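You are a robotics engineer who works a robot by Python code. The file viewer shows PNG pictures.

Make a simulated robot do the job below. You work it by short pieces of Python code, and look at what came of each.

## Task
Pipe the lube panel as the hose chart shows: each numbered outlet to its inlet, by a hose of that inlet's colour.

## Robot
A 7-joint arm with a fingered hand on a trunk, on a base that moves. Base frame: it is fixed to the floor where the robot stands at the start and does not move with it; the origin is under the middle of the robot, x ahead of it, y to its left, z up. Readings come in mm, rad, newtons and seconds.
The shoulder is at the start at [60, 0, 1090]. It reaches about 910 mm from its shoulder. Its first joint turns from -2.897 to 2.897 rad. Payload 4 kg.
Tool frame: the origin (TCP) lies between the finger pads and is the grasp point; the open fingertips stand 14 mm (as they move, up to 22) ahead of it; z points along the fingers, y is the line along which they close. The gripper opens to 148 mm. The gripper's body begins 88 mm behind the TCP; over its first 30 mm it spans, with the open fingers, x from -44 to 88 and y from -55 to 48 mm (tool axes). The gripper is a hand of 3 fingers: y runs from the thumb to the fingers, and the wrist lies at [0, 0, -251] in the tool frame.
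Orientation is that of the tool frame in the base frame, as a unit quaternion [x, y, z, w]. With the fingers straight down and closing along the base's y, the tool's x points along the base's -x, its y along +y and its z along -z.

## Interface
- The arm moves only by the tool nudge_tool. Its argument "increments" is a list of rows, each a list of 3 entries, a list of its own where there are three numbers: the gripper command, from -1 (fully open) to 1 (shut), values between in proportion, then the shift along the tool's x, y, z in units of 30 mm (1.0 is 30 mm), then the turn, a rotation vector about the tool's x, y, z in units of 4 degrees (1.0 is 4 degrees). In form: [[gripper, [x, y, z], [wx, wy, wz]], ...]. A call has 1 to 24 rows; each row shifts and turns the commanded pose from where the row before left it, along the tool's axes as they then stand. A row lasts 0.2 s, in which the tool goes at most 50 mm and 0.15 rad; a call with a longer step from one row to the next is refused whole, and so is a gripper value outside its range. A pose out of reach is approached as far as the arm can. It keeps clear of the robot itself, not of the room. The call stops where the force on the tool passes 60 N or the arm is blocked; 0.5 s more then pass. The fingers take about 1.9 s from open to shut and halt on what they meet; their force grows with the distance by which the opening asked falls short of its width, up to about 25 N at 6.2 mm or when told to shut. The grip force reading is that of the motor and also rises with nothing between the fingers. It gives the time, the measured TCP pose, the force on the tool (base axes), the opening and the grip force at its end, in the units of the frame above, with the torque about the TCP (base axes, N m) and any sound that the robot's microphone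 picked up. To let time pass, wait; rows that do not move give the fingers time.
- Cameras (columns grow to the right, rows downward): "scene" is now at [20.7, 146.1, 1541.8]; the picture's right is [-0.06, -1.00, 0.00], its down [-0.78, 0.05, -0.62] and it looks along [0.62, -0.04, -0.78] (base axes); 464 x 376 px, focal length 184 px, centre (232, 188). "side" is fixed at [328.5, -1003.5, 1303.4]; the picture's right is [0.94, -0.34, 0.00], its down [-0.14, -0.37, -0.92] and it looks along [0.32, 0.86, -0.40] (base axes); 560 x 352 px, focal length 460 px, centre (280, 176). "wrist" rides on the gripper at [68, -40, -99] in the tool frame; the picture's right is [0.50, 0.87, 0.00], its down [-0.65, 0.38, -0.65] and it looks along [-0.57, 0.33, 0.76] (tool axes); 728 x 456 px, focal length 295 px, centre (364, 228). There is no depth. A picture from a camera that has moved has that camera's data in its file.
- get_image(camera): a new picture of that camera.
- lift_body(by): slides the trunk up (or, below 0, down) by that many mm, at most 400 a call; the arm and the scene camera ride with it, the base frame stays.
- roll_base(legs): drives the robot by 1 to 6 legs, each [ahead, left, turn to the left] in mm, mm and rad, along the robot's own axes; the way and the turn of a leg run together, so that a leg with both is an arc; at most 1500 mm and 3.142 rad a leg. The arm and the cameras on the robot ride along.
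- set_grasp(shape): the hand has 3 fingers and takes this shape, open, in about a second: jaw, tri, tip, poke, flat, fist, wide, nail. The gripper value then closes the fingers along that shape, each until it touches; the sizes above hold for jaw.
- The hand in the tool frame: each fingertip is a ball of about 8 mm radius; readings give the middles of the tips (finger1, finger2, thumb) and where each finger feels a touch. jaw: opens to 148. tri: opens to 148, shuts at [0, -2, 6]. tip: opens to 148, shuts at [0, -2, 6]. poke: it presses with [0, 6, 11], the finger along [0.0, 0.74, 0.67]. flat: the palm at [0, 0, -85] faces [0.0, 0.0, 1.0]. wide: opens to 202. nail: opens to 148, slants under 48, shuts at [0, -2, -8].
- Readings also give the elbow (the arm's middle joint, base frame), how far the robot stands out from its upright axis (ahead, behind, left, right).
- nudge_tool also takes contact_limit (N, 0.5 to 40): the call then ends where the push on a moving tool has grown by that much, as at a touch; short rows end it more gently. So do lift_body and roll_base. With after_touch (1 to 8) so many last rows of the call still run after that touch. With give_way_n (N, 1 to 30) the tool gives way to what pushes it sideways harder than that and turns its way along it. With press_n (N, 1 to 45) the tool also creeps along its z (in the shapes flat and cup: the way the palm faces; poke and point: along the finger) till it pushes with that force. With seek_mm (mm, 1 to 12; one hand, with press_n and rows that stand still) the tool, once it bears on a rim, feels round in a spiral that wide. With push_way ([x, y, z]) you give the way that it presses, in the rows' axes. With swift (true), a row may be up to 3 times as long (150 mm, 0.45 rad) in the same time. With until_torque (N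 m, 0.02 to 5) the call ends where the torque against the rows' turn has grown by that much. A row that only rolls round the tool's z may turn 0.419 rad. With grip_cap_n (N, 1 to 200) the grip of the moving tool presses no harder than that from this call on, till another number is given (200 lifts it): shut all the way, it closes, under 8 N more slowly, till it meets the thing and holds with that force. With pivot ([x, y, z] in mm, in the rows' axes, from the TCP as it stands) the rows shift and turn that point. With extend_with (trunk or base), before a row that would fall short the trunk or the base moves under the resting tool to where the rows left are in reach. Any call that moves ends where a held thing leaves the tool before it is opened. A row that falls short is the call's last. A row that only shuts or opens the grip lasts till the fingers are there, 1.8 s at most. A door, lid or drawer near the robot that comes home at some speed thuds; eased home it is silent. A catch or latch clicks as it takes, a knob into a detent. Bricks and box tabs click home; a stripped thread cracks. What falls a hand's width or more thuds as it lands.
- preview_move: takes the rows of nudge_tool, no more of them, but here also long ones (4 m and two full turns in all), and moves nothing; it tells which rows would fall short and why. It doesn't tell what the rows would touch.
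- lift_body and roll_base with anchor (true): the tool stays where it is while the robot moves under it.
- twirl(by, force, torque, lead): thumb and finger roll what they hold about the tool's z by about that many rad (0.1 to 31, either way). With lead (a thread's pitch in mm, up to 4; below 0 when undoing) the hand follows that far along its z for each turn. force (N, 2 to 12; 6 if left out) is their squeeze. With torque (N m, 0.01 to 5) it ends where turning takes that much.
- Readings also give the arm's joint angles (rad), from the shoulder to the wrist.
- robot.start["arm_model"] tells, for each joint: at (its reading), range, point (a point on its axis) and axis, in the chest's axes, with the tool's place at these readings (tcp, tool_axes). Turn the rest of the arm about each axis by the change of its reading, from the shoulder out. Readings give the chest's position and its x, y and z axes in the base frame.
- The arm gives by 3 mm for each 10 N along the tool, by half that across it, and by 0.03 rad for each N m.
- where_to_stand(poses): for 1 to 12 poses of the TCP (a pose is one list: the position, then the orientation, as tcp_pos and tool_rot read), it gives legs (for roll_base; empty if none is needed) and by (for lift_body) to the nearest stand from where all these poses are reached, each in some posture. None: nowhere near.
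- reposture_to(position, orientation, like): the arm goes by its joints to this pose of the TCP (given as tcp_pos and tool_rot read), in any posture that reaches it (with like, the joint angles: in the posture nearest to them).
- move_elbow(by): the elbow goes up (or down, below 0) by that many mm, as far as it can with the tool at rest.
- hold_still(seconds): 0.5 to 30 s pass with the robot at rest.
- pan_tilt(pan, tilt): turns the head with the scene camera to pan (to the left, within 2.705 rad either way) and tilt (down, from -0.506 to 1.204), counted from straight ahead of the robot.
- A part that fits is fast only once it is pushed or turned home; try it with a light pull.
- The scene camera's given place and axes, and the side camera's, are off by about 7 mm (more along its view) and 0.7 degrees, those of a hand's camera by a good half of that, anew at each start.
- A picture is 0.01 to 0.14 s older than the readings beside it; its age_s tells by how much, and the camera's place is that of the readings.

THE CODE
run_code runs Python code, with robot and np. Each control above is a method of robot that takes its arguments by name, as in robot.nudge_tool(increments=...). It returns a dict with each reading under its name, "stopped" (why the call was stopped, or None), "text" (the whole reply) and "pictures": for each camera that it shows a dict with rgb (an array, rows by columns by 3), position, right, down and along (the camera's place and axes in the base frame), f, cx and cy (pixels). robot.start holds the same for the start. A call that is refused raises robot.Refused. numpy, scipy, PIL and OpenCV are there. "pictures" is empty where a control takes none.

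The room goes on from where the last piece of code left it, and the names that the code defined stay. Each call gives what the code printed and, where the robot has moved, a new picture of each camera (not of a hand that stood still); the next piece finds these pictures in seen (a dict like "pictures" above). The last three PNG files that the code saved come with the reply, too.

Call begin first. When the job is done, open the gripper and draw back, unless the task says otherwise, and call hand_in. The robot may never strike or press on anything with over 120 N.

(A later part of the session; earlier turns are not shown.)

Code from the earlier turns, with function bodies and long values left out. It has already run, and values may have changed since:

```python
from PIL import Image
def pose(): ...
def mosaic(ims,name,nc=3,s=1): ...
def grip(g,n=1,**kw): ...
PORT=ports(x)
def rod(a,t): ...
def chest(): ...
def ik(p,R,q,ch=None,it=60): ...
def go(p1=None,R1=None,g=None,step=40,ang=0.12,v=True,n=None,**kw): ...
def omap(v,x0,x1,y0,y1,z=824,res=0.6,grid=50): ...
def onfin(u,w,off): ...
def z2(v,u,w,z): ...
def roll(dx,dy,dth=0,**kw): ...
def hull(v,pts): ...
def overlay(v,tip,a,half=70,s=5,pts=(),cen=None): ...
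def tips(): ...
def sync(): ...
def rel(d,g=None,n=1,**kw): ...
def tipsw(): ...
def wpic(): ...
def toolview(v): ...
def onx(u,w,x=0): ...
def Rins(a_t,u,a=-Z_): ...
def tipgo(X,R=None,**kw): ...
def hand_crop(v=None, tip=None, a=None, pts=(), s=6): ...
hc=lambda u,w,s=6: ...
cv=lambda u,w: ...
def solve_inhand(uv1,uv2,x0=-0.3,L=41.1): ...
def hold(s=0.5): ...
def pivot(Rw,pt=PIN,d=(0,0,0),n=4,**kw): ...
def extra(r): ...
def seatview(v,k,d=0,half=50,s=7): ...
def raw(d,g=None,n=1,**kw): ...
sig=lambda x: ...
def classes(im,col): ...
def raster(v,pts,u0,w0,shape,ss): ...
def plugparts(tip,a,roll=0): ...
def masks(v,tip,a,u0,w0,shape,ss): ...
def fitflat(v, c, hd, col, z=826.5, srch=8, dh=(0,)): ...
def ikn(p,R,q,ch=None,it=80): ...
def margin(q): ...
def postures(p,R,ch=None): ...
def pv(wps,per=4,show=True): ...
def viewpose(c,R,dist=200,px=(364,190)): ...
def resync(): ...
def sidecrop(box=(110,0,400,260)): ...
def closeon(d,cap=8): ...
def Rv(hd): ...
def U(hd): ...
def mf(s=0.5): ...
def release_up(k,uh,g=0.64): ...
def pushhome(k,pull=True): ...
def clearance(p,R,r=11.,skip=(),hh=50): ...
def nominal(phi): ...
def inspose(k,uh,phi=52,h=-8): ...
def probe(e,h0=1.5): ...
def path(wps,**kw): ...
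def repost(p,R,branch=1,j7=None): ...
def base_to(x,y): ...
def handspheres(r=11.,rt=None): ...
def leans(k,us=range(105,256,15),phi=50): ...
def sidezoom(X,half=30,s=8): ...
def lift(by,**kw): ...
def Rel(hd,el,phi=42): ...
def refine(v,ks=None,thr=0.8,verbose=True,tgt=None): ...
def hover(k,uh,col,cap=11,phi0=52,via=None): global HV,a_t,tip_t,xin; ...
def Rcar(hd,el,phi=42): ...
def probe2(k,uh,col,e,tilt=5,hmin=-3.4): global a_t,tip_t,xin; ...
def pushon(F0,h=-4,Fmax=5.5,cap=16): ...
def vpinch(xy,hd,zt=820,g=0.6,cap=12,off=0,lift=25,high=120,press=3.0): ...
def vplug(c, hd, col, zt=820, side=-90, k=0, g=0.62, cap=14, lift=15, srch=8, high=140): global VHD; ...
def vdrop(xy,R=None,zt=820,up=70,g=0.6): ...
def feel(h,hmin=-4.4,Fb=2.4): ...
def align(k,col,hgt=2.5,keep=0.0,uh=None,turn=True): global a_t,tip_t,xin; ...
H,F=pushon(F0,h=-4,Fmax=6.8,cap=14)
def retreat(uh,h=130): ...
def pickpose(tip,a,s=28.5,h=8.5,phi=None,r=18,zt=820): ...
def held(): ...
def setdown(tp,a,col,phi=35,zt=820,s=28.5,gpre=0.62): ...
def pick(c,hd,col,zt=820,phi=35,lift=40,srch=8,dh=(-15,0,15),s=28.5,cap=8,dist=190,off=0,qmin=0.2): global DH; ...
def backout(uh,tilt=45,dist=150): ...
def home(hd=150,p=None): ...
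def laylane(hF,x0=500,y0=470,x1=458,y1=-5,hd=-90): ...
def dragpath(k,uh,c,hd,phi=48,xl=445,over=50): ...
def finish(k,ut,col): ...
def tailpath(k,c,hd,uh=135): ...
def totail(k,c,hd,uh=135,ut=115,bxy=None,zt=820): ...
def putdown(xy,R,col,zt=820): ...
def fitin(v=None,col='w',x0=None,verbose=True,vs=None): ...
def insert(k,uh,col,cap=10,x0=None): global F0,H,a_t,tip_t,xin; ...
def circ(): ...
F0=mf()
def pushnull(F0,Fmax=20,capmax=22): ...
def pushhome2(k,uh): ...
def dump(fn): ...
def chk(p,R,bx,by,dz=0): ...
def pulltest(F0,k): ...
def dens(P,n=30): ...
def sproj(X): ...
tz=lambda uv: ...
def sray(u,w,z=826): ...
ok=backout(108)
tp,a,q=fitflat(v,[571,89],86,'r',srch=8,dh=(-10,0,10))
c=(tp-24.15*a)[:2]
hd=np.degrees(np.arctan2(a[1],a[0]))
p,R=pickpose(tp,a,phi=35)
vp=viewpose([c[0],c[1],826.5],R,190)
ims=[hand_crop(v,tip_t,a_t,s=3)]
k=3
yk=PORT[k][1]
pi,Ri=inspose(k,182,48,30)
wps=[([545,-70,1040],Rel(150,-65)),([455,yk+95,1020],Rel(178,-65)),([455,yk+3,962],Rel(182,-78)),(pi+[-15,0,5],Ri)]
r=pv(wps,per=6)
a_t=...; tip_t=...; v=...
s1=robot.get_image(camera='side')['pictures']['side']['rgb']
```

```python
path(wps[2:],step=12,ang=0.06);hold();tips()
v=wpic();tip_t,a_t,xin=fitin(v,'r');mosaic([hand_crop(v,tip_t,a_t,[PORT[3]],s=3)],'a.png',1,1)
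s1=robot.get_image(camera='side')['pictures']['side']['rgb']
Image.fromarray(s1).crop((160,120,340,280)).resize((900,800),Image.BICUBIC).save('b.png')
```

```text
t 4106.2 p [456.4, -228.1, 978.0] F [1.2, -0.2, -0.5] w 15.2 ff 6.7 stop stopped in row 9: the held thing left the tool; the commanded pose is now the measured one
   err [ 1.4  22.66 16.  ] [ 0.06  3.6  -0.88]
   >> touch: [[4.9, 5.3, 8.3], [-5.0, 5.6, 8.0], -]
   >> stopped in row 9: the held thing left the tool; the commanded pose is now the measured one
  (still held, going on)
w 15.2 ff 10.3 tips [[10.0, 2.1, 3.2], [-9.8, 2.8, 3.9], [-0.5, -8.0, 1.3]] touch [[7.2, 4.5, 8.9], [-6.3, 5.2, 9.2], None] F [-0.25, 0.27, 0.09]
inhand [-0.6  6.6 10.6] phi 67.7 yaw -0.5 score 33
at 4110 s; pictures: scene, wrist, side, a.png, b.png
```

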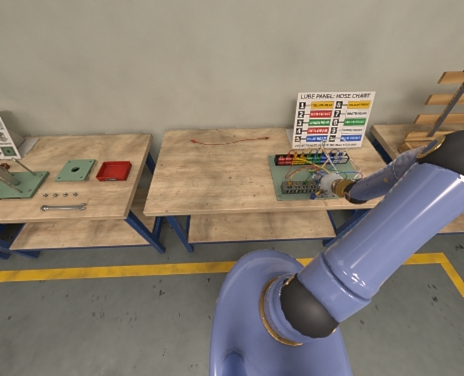

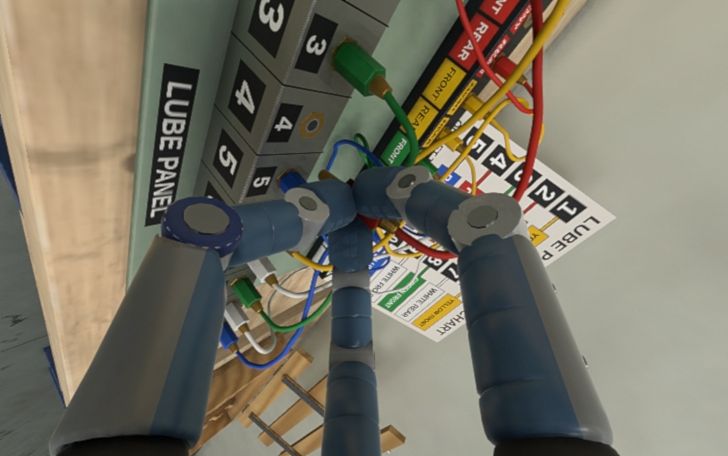

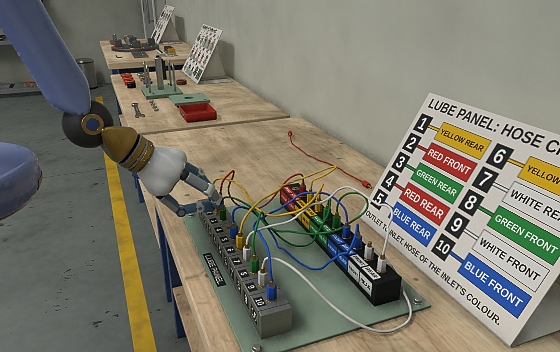

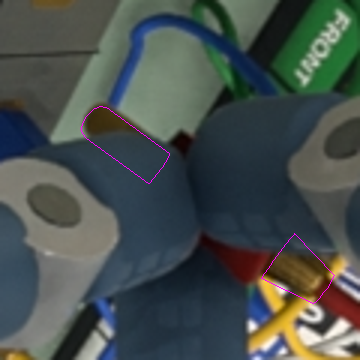

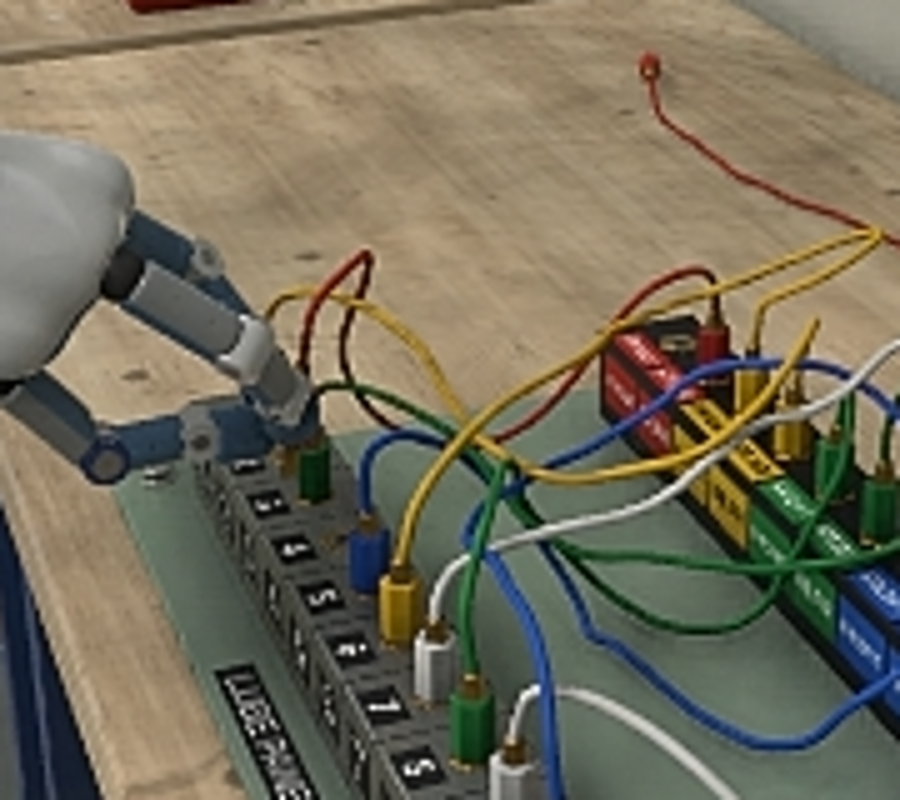

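```python
ok=insert(3,182,'r');print(ok,H,xin[3]*2)
```

```text
inhand [-0.6  6.8 10.7] phi 68.6 yaw -0.1 score 35
keep 13 clear [('f270', 'ob', 1.1), ('f30', 2, 5.0), ('f150', 4, 5.6)]
inhand [-0.6  6.6 11. ] phi 67.7 yaw -1.1 score 28
  e [ 0.22 -1.29  5.11] a [-0.2  -0.02 -0.98]
inhand [-0.4  6.4 10.8] phi 68.8 yaw -0.2 score 33
  e [0.49 0.01 3.36] a [-0.23  0.01 -0.97]
feel [(0.5, 1.5), (-0.5, 2.5)] [-0.22  0.02  2.55]
w 14.5 ff 9.8 tips [[10.0, 2.1, 3.2], [-10.0, 4.1, 3.9], [-0.5, -8.0, 1.3]] touch [[5.6, 4.2, 9.5], [-4.9, 4.8, 7.7], None] F [0.11, 0.34, 2.38]
CHECK [ 0.33  0.32 -0.17]
False -0.5 68.83798106852956
at 4119 s; pictures: scene, wrist, side, b.png
```

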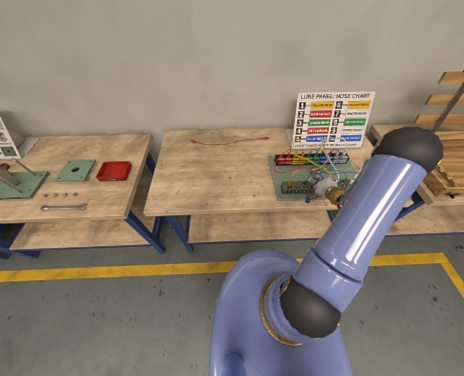

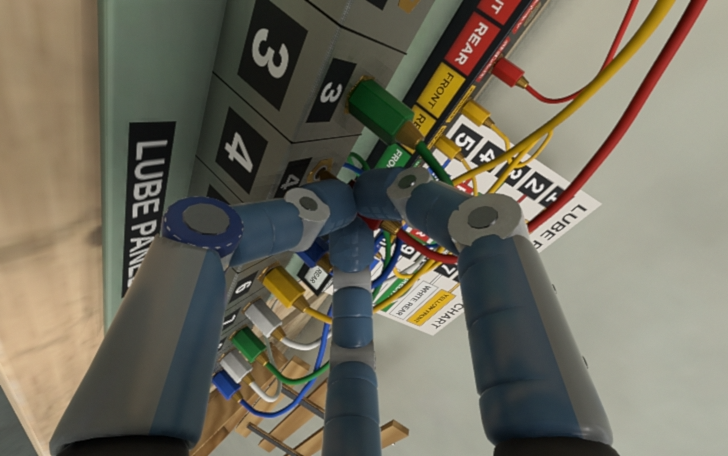

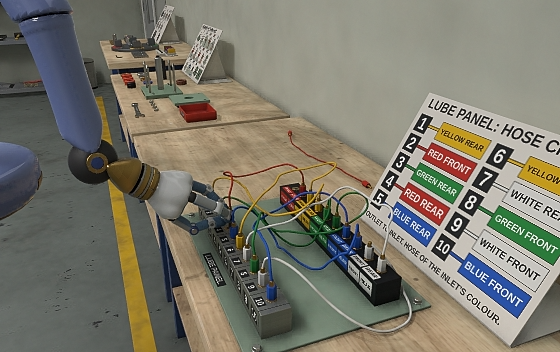

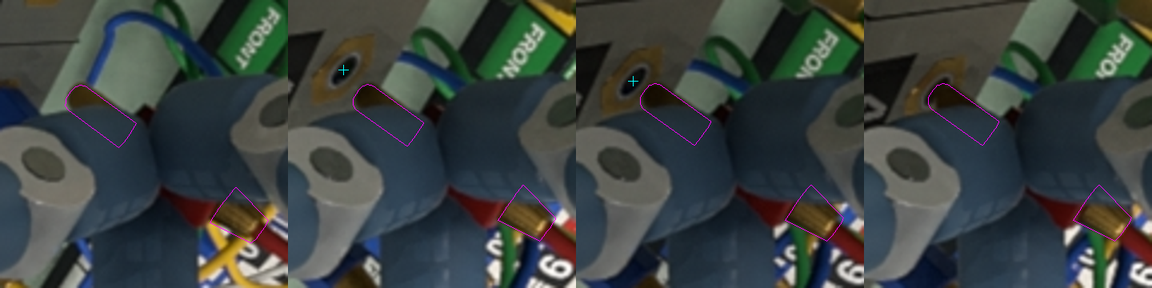

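```python
def where(k,col):
    global tip_t,a_t,xin
    v=refine(wpic(),tgt=k,verbose=True);tip_t,a_t,xin=fitin(v,col,x0=xin);a=v['R']@a_t;ct=tip_t-2.5*a_t
    e=v['t']+v['R']@ct-[0,0,2.5]-PORT[k];print('  e',e,'a',a,'F',mf()-F0);return hand_crop(v,tip_t,a_t,[PORT[k]],s=5)
im=where(3,'r');mosaic([im],'a.png',1,1);print(clearance(*pose()))
```

```text
refine [(3, 0.61)] [-0.17 -0.28 -0.02] res 0.02
inhand [-0.3  6.4 10.8] phi 70.0 yaw 0.8 score 37
  e [-1.1  -0.38  0.53] a [-0.25  0.02 -0.97] F [-0.54  0.2   2.23]
[('f270', 'ob', 6.2), ('f150', 4, 7.6), ('f30', 2, 9.4)]
at 4119 s; pictures: scene, wrist, side, a.png
```

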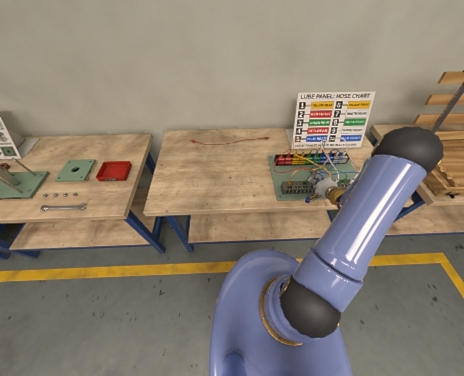

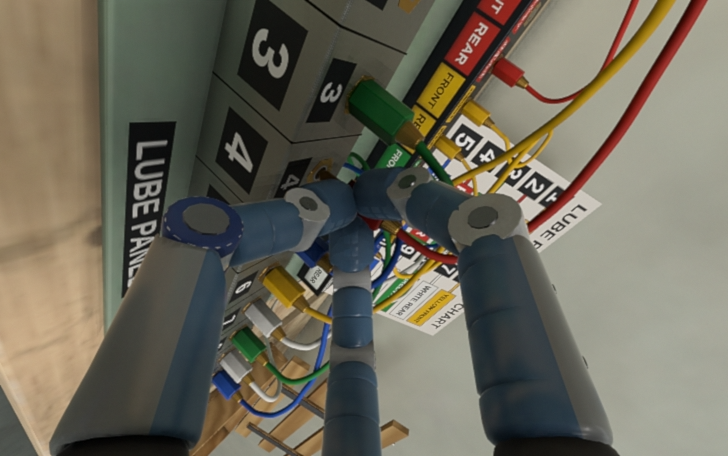

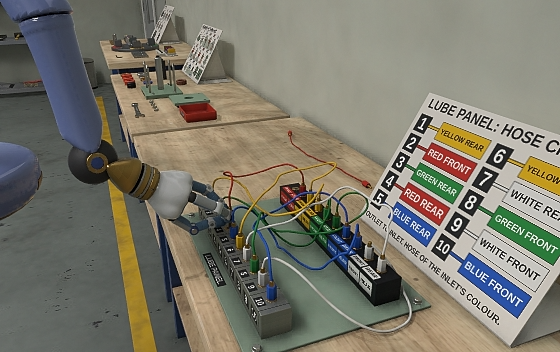

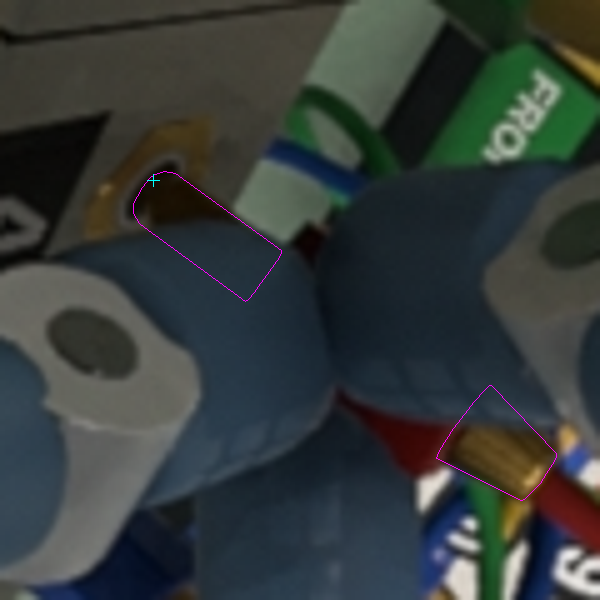

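```python
raw([0,0,3.5],n=2);hold();raw([1.5,0.3,0]);hold()
ims=[where(3,'r')]
H,F0,F=feel(2.5,hmin=-3.4);tips()
ims.append(where(3,'r'));mosaic(ims,'a.png',2,0.8)
```

```text
refine [(3, 0.83)] [-0.2   0.15 -0.6 ] res 0.01
inhand [-0.5  6.5 11. ] phi 69.8 yaw 1.0 score 30
  e [0.52 1.28 2.94] a [-0.25  0.03 -0.97] F [-0.76 -0.52  0.16]
feel [(1.5, -0.8), (0.5, -0.9), (-0.5, -0.6), (-1.5, 2.6)] [-0.07  0.28  2.56]
w 14.4 ff 9.5 tips [[10.0, 2.1, 3.2], [-10.0, 3.1, 4.0], [-0.5, -8.0, 1.3]] touch [[6.9, 4.3, 9.5], [-5.7, 4.9, 7.6], None] F [0.09, 0.13, 2.94]
no ports
inhand [-0.3  6.6 10.9] phi 69.9 yaw 0.7 score 33
  e [-0.26  1.73  0.1 ] a [-0.25  0.02 -0.97] F [-0.06  0.1   2.27]
at 4127 s; pictures: scene, wrist, side, a.png
```

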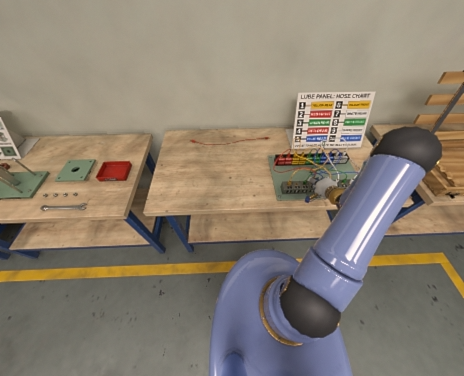

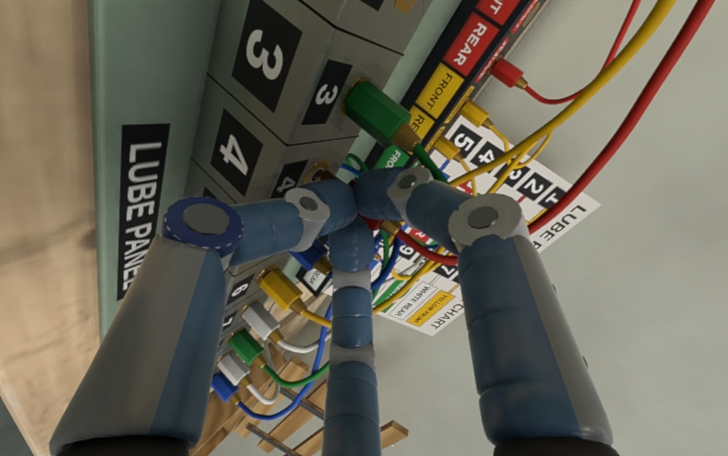

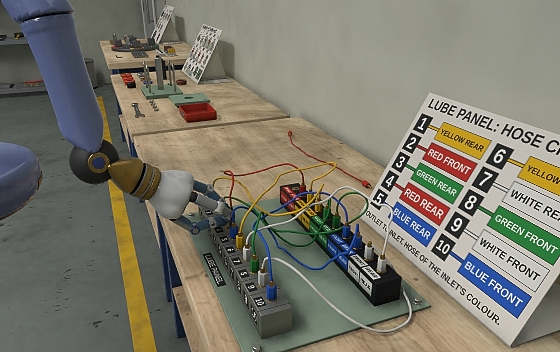

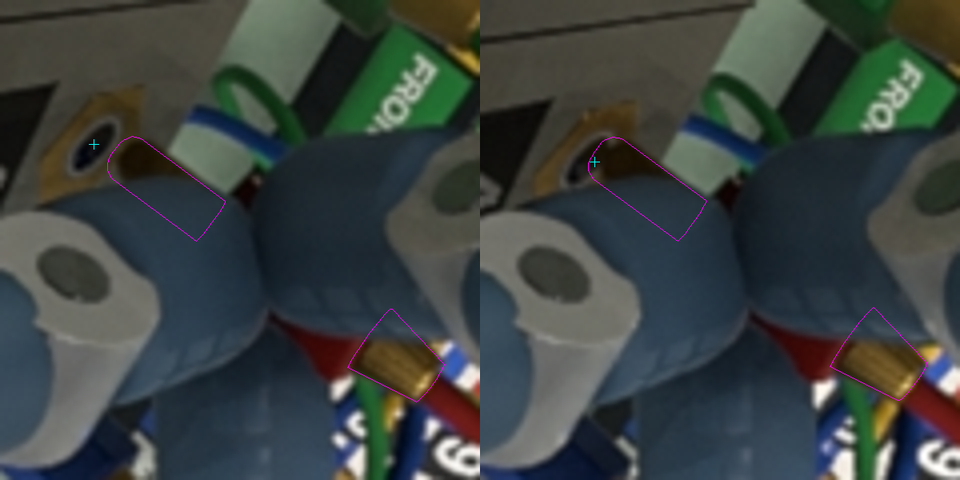

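```python
F0=np.array([0.15,0.05,0.0])
raw([0,0,0.6]);print(mf()-F0,pose()[0])
for i in range(3):
    raw([0.15,-0.7,0]);F=mf()-F0;print(F,pose()[0])
    if F[2]<0.6 and i>0:break
ims=[where(3,'r')];mosaic(ims,'a.png',1,1)
```

```text
[-0.37  0.39  2.88] [ 495.1 -252.8  897.4]
[0.45 0.16 1.93] [ 497.1 -254.3  897.1]
[-0.36  0.33  1.58] [ 497.1 -254.3  897.1]
[0.11 0.47 1.04] [ 496.1 -255.3  898. ]
refine [(3, 0.72)] [-0.05 -0.17  0.1 ] res 0.01
inhand [-0.3  6.2 10.6] phi 68.9 yaw 2.6 score 44
  e [ 0.61 -0.1   0.6 ] a [-0.23  0.06 -0.97] F [-0.31 -0.25  1.31]
at 4136 s; pictures: scene, wrist, side, a.png
```

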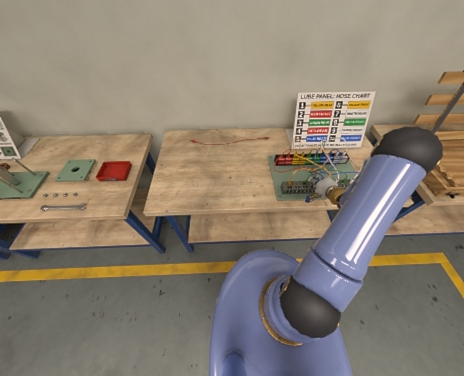

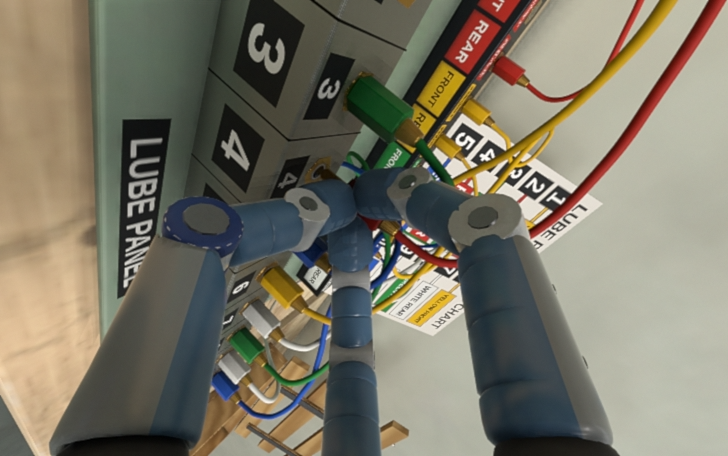

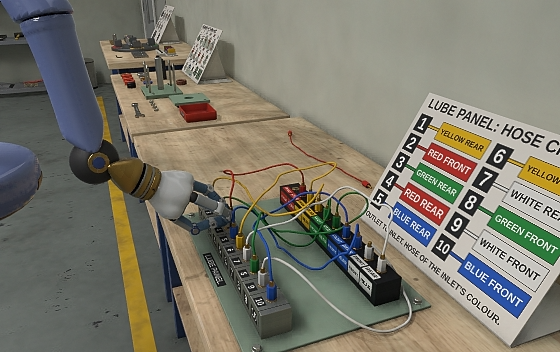

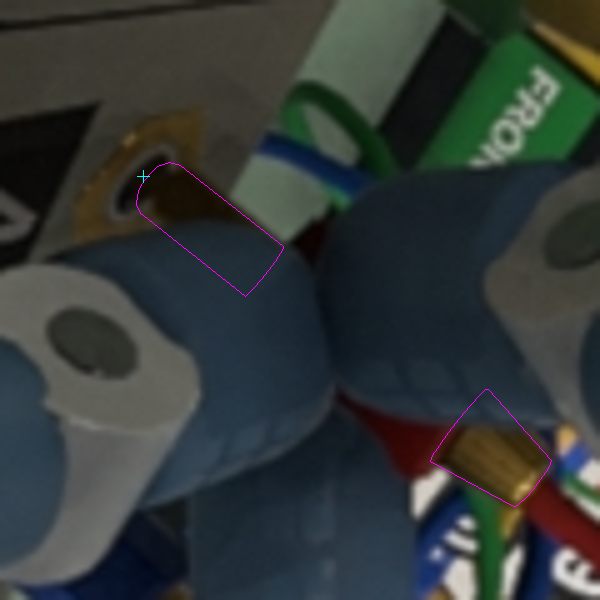

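```python
u=U(182);F=mf()-F0
for i in range(5):
    dz=-0.6 if F[2]<2.2 else (0.3 if F[2]>3.5 else 0)
    r=raw(u*1.4+[0,0,dz]);F=mf()-F0;print(F,pose()[0],r['stopped'])
tips()
ims=[where(3,'r')];mosaic(ims,'a.png',1,1)
```

```text
[0.18 0.28 0.87] [ 494.5 -254.   897.9] None
[-0.26  0.43  2.46] [ 494.4 -254.6  897.9] None
[ 0.12 -0.03  0.86] [ 490.2 -255.5  896.2] None
[0.06 0.44 3.09] [ 491.9 -254.4  896.2] None
[-0.42  0.37  1.48] [ 489.9 -254.1  895.9] None
w 14.3 ff 10.1 tips [[10.0, 3.4, 3.2], [-9.7, 3.1, 3.8], [-0.5, -8.0, 1.3]] touch [[6.5, 5.2, 7.5], [-5.5, 5.6, 8.8], None] F [-0.27, 0.42, 1.48]
refine [(3, 0.57)] [-0.3  -1.71  0.58] res 0.08
inhand [-0.2  7.1 10.7] phi 67.4 yaw 4.4 score 33
  e [-4.72  0.36 -0.42] a [-0.21  0.09 -0.97] F [0.46 0.18 1.08]
at 4150 s; pictures: scene, wrist, side, a.png
```

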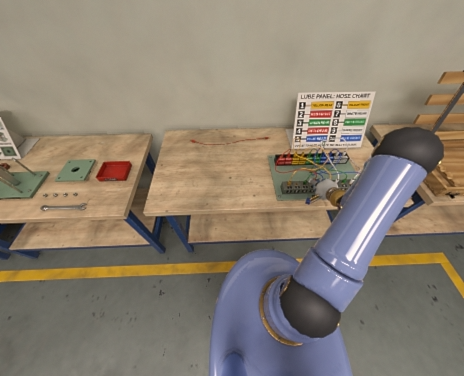

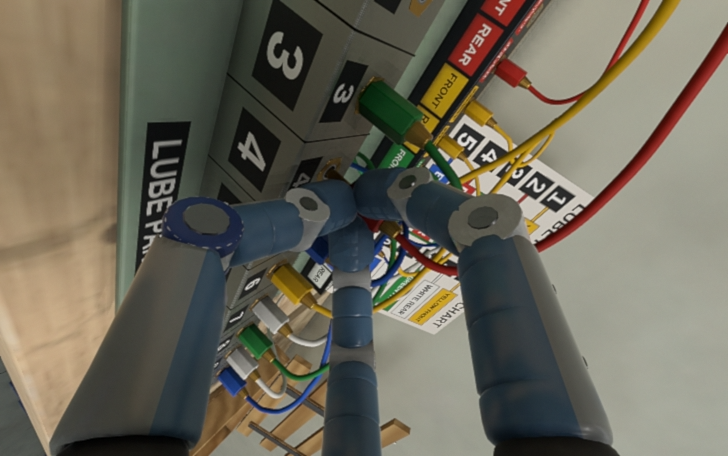

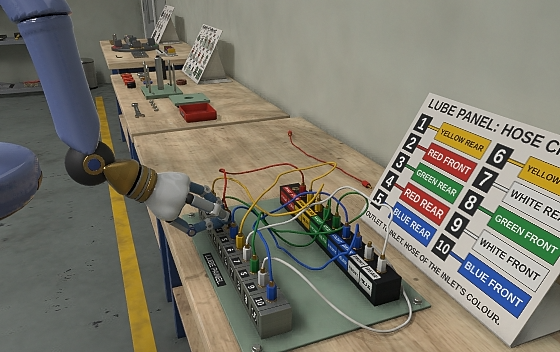

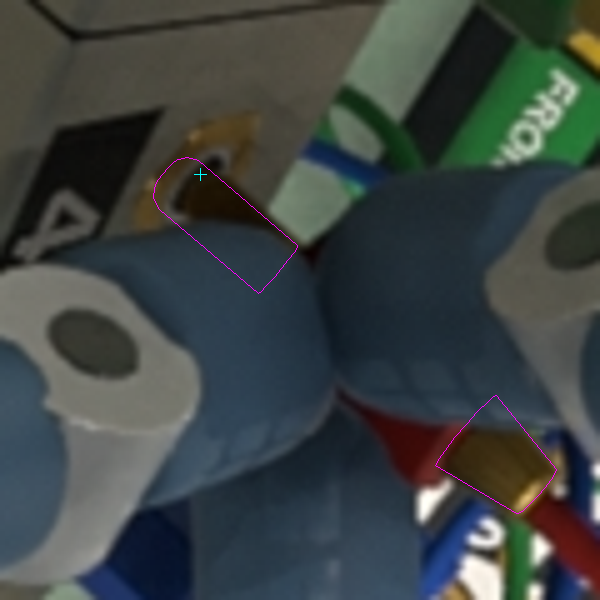

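```python
v=wpic();tip_t,a_t,xin=fitin(v,'r');a=v['R']@a_t;print(v['t']+v['R']@tip_t-PORT[3],a)
crop=Image.fromarray(v['rgb']).crop((305,140,425,260)).resize((840,840),Image.BICUBIC)
g=np.array(crop).astype(float);g=(255*(g/255)**0.55).astype(np.uint8)
Image.fromarray(g).save('a.png');mosaic([hand_crop(v,tip_t,a_t,[PORT[3]],s=5)],'b.png',1,1)
```

```text
inhand [-0.4  8.1 10.7] phi 57.5 yaw -0.6 score 44
[ 0.36 -0.08 -0.84] [-0.04  0.01 -1.  ]
at 4152 s; pictures: a.png, b.png
```

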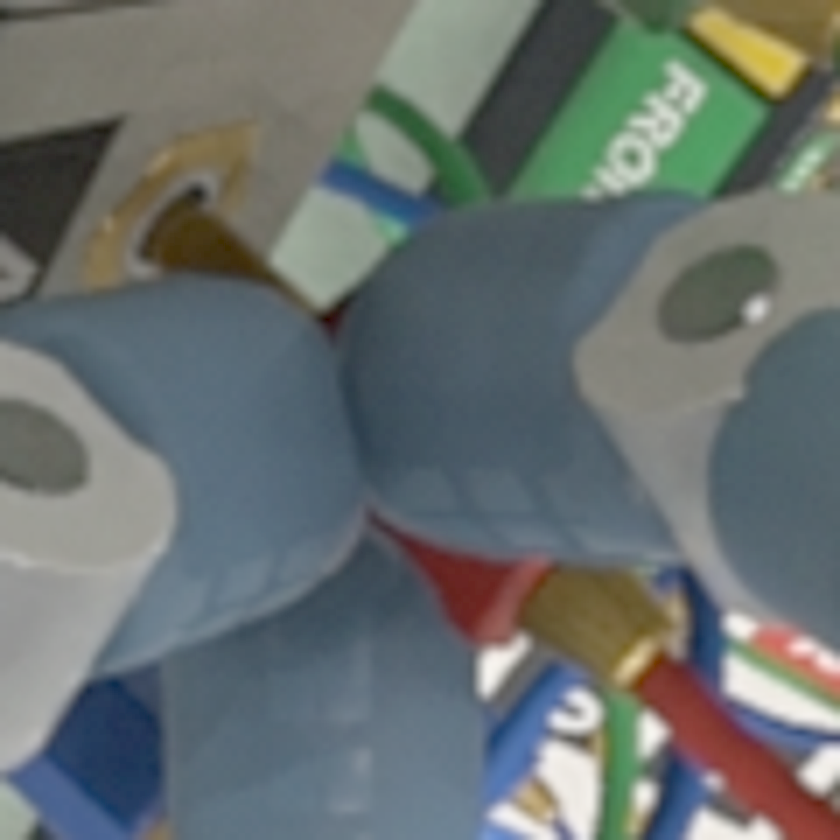

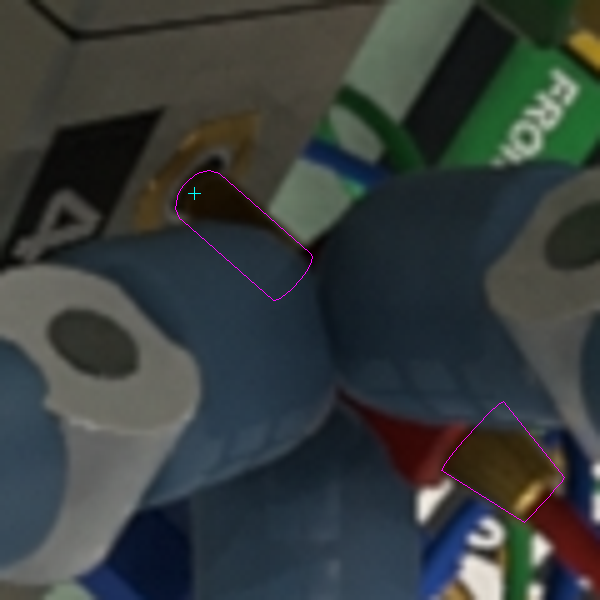

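```python
out=[];H=-0.8
for i in range(4):
    r=raw([0.15,0,-1.0]);H-=1;F=mf()-F0;print(H,F,pose()[0],r['stopped'])
    if F[2]>3.5:break
tips()
v=wpic();tip_t,a_t,xin=fitin(v,'r');a=v['R']@a_t;print(v['t']+v['R']@tip_t-PORT[3],a)
mosaic([hand_crop(v,tip_t,a_t,[PORT[3]],s=5)],'b.png',1,1)
```

```text
-1.8 [-0.39  0.2   3.05] [ 489.7 -254.2  895.5] None
-2.8 [-1.26 -0.12  3.27] [ 489.9 -253.9  895.6] None
-3.8 [-1.68 -0.52  4.57] [ 489.1 -255.2  895.8] None
w 14.8 ff 9.9 tips [[9.4, 2.2, 2.9], [-8.8, 3.7, 3.7], [-0.5, -8.0, 1.3]] touch [[5.0, 4.1, 7.0], [-4.5, 6.0, 9.0], None] F [-1.53, -0.47, 4.57]
inhand [ 0.   8.8 10.7] phi 66.9 yaw 3.9 score 35
[-4.48  1.26  0.37] [-0.2   0.08 -0.98]
at 4159 s; pictures: scene, wrist, side, b.png
```

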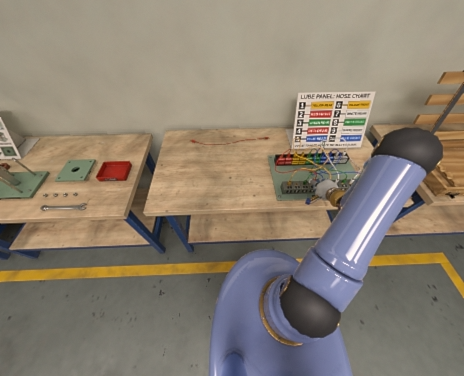

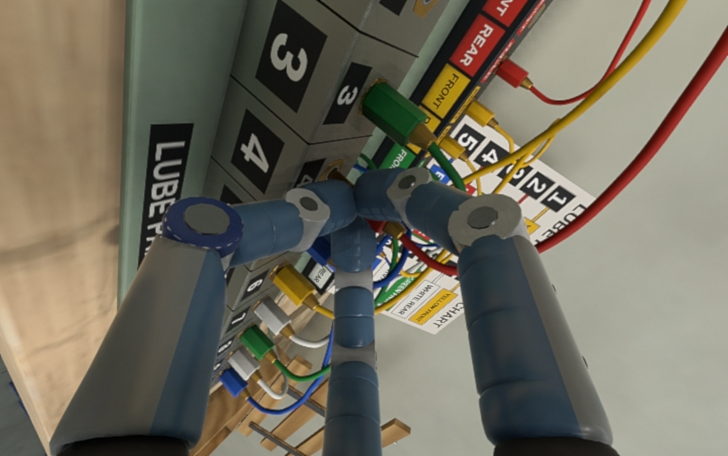

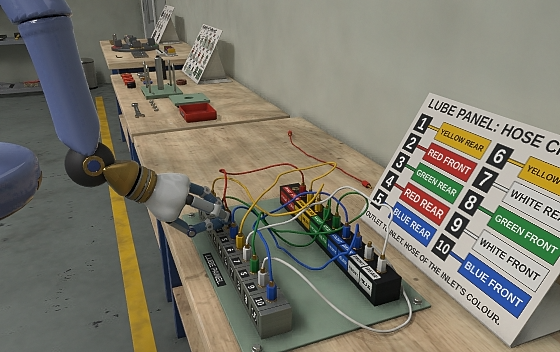

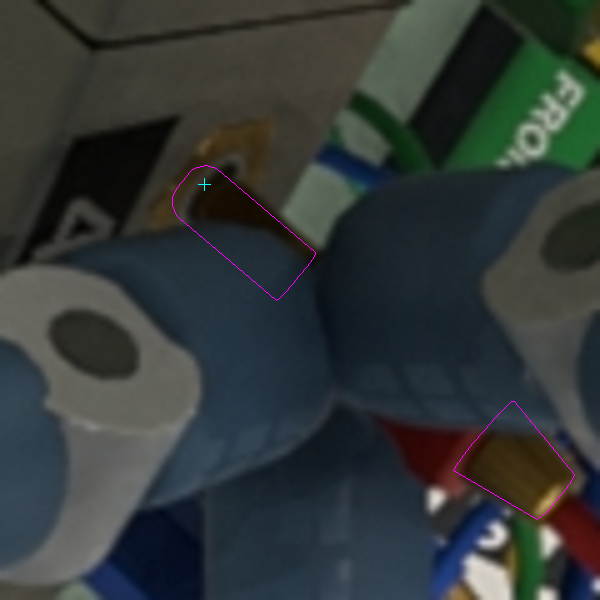

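```python
raw([0,0,3.0],n=2);print(mf()-F0);raw([0,0,2.5],n=2);print(mf()-F0,pose()[0]);tips()
v=refine(wpic(),tgt=3);tip_t,a_t,xin=fitin(v,'r');a=v['R']@a_t;print(v['t']+v['R']@tip_t-PORT[3],a)
crop=Image.fromarray(v['rgb']).crop((305,140,425,260)).resize((600,600),Image.BICUBIC)
g=np.array(crop).astype(float);g=(255*(g/255)**0.55).astype(np.uint8)
mosaic([g,hand_crop(v,tip_t,a_t,[PORT[3]],s=5)],'b.png',2,1)
```

```text
[-0.12  0.32 -0.07]
[ 0.25  0.08 -0.21] [ 489.8 -255.6  897.9]
w 14.7 ff 9.7 tips [[8.7, 1.3, 3.4], [-9.3, 4.1, 5.1], [-0.5, -8.0, 1.3]] touch [[5.4, 2.1, 6.5], [-6.0, 4.1, 9.2], None] F [0.4, 0.13, -0.21]
refine [(3, 0.83)] [0.26 0.06 0.49] res 0.01
inhand [-0.3  8.9 10.8] phi 56.4 yaw -1.0 score 39
[ 1.56 -1.58  2.23] [-0.02  0.   -1.  ]
at 4165 s; pictures: scene, wrist, side, b.png
```

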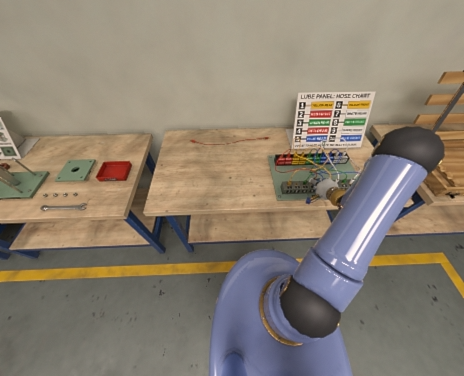

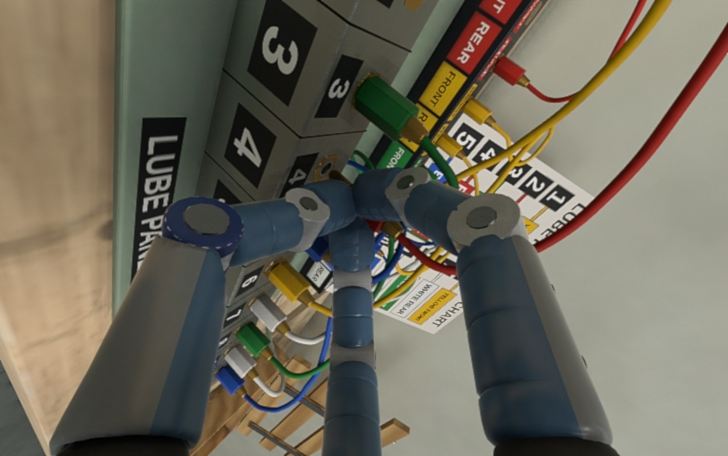

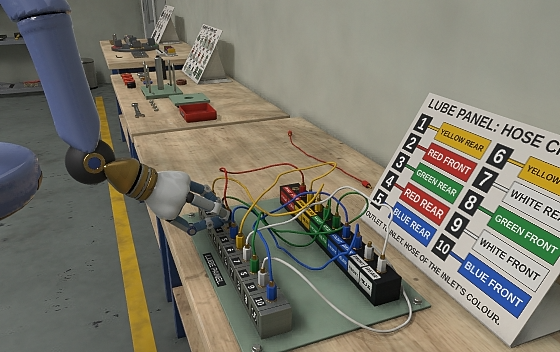

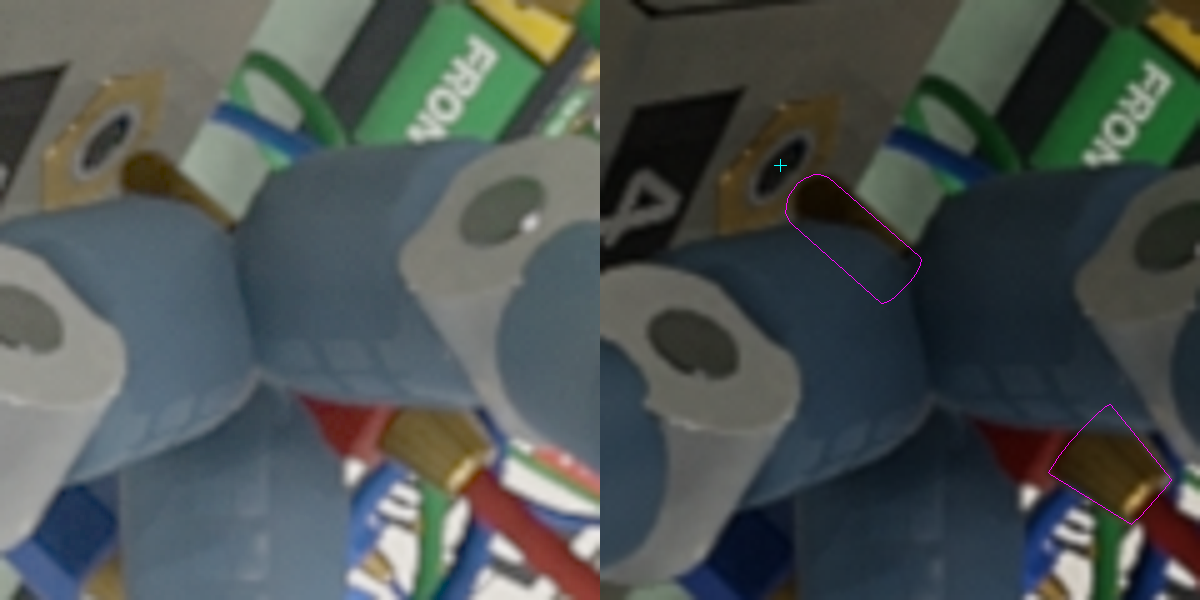

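```python
def est(k,col):
    global tip_t,a_t,xin
    v=refine(wpic(),tgt=k,verbose=False);tip_t,a_t,xin=fitin(v,col,x0=xin);a=v['R']@a_t
    e=v['t']+v['R']@(tip_t-2.5*a_t)-[0,0,2.5]-PORT[k];print('  e',e,'a',a);return v,e
def bright(v):
    crop=Image.fromarray(v['rgb']).crop((305,140,385,220)).resize((400,400),Image.BICUBIC)
    return (255*(np.array(crop)/255)**0.55).astype(np.uint8)
ims=[]
e=np.array([1.56,-1.58,2.2])
for i in range(3):
    d=-(e[:2]+[0.2,-0.3])
    if np.linalg.norm(d)<0.5:break
    raw([d[0]*0.9,d[1]*0.9,0]);hold();v,e=est(3,'r')
ims.append(bright(v));F0=mf()
for i in range(7):
    r=raw([0,0,-1]);F=mf()-F0;print(F,pose()[0])
    if F[2]>1.8:break
v,e=est(3,'r');ims.append(bright(v));mosaic(ims,'b.png',2,1)
```

```text
inhand [-0.4  8.9 10.8] phi 55.7 yaw -1.1 score 34
  e [0.41 0.08 2.24] a [-0.  0. -1.]
inhand [-0.4  8.8 10.8] phi 55.4 yaw -1.4 score 37
  e [-0.79  0.32  3.12] a [-0. -0. -1.]
inhand [-0.4  8.9 10.8] phi 55.5 yaw -1.3 score 34
  e [-0.8   0.33  3.16] a [-0. -0. -1.]
[ 0.02 -0.31 -0.36] [ 487.8 -255.3  897.3]
[-0.21 -0.51  0.02] [ 488.3 -253.7  896. ]
[-0.18 -0.32  0.16] [ 487.3 -253.2  895.3]
[-0.08 -0.83  0.18] [ 487.7 -252.6  894.5]
[-0.65  0.13  0.34] [ 488.1 -253.2  893.3]
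[ 0.28 -0.62  0.6 ] [ 488.3 -253.2  893.1]
[-0.07 -0.79  0.17] [ 488.  -252.7  891.9]
no ports
inhand [-0.1  8.7 11.1] phi 91.0 yaw 1.1 score -37
  e [-14.15   1.8   -0.01] a [-0.58  0.02 -0.81]
at 4190 s; pictures: scene, wrist, side, b.png
```

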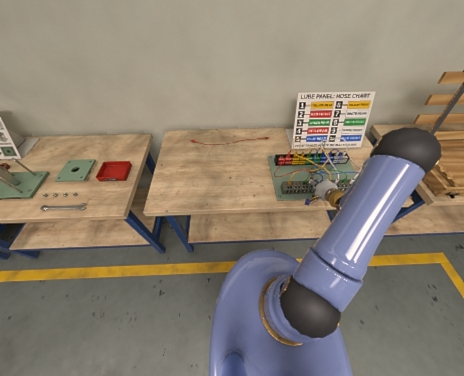

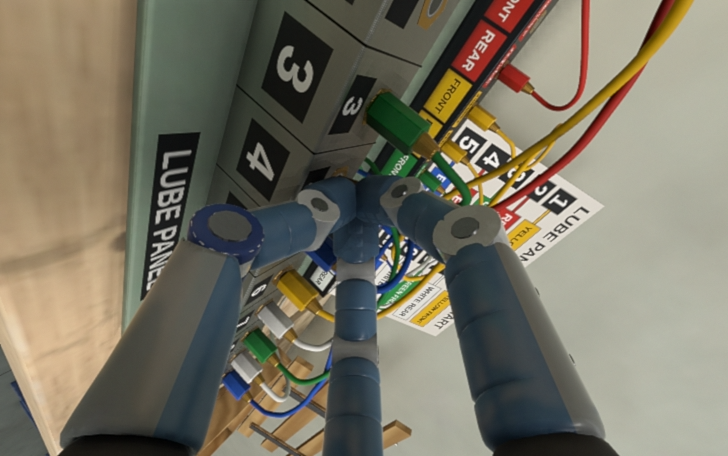

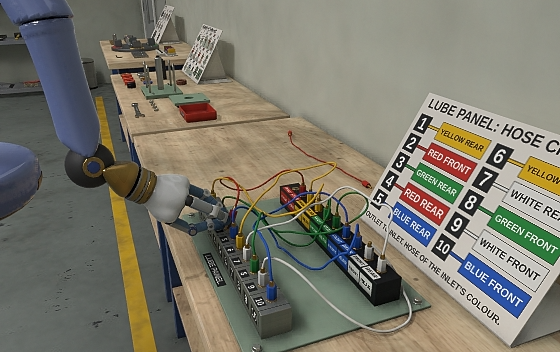

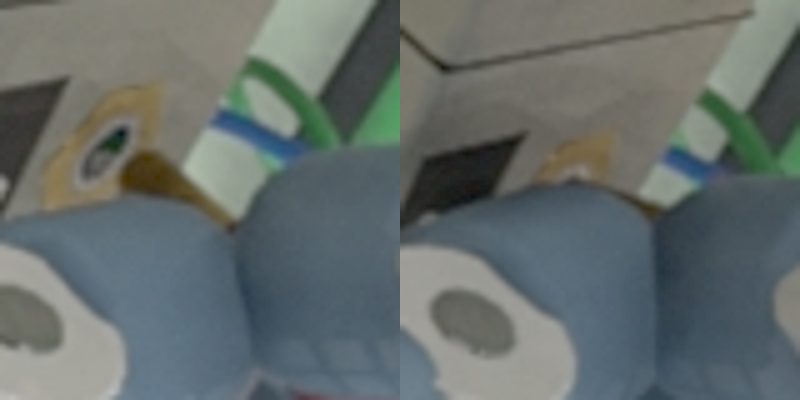

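```python
tips()
fr=[robot.get_image(camera='side')['pictures']['side']['rgb'].astype(float) for i in range(3)]
s1=np.mean(fr,0).astype(np.uint8)
Image.fromarray(s1).crop((195,175,275,255)).resize((880,880),Image.BICUBIC).save('b.png')
v=wpic();crop=Image.fromarray(v['rgb']).crop((290,110,470,290)).resize((900,900),Image.BICUBIC)
Image.fromarray((255*(np.array(crop)/255)**0.55).astype(np.uint8)).save('a.png')
print(sproj(PORT[3]))
```

```text
w 0.0 ff 10.2 tips [[5.7, 3.6, 6.2], [-5.7, 4.5, 4.9], [-0.4, -6.6, 5.9]] touch None F [-0.14, -0.41, 0.06]
[229.82 225.86]
at 4190 s; pictures: b.png, a.png
```

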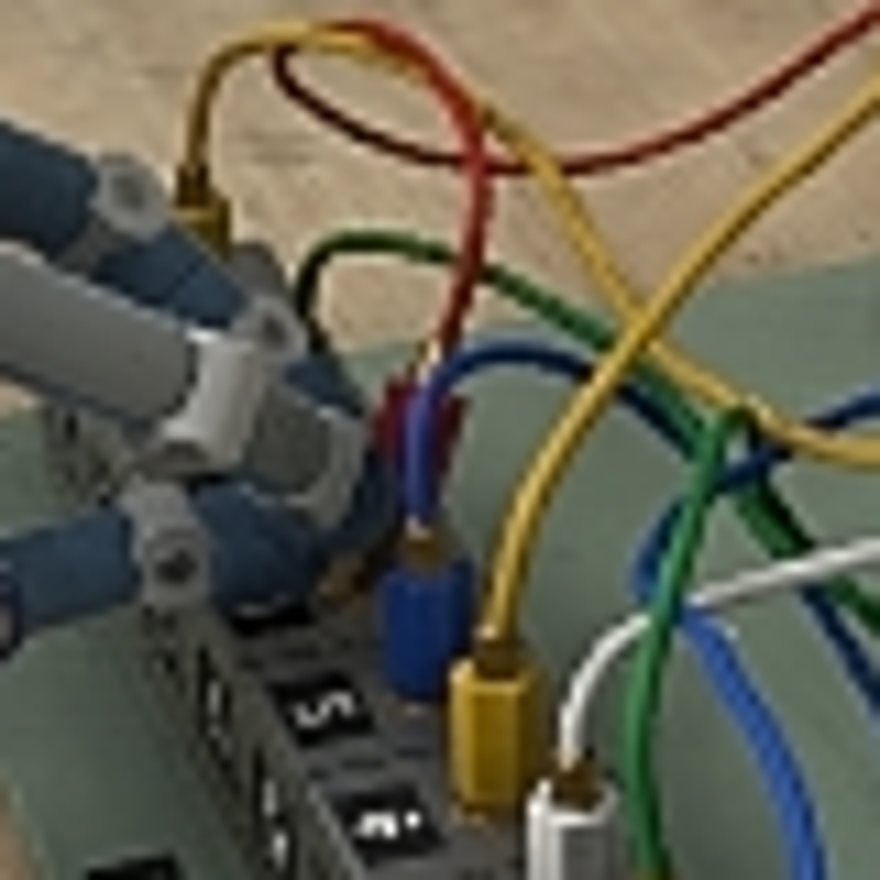

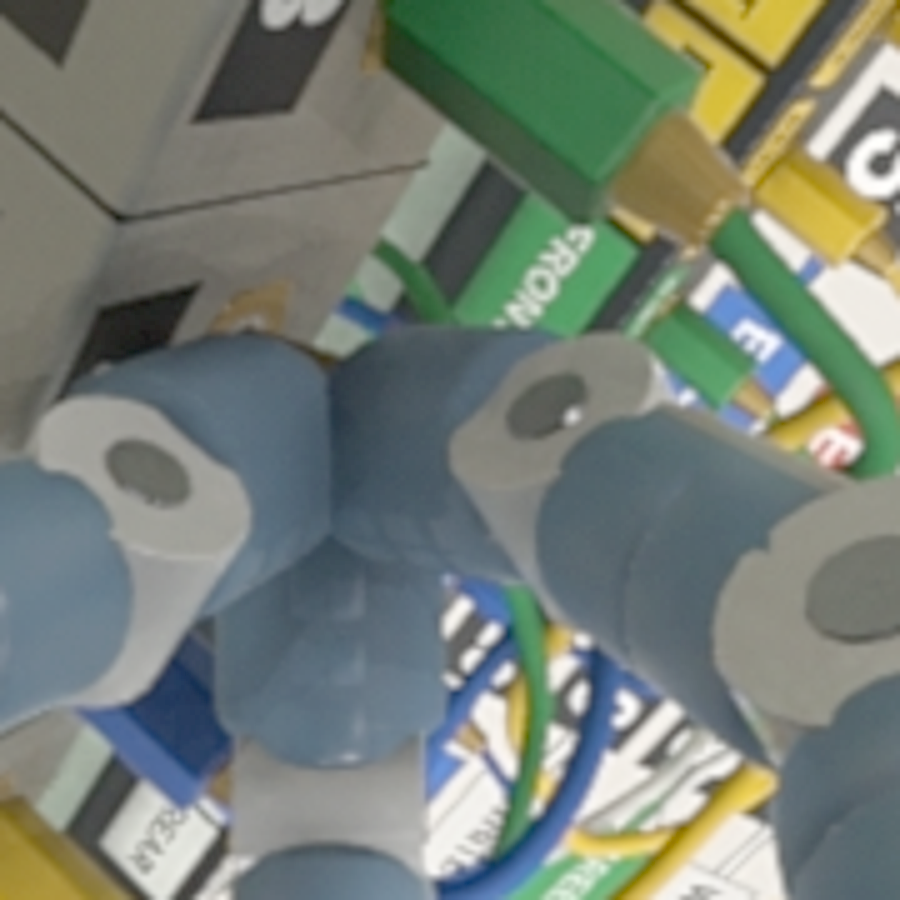

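```python
sync()
raw([-4,0,1.5],n=4);hold();raw([-6,0,3],n=4);hold()
grip(0.85,2);grip(0.68,3);hold();sync()
v=refine(wpic(),tgt=3)
crop=Image.fromarray(v['rgb']).crop((290,110,470,290)).resize((900,900),Image.BICUBIC)
Image.fromarray((255*(np.array(crop)/255)**0.55).astype(np.uint8)).save('a.png')
s1=robot.get_image(camera='side')['pictures']['side']['rgb']
Image.fromarray(s1).crop((195,175,275,255)).resize((880,880),Image.BICUBIC).save('b.png')
```

```text
no ports
at 4196 s; pictures: scene, wrist, side, a.png, b.png
```

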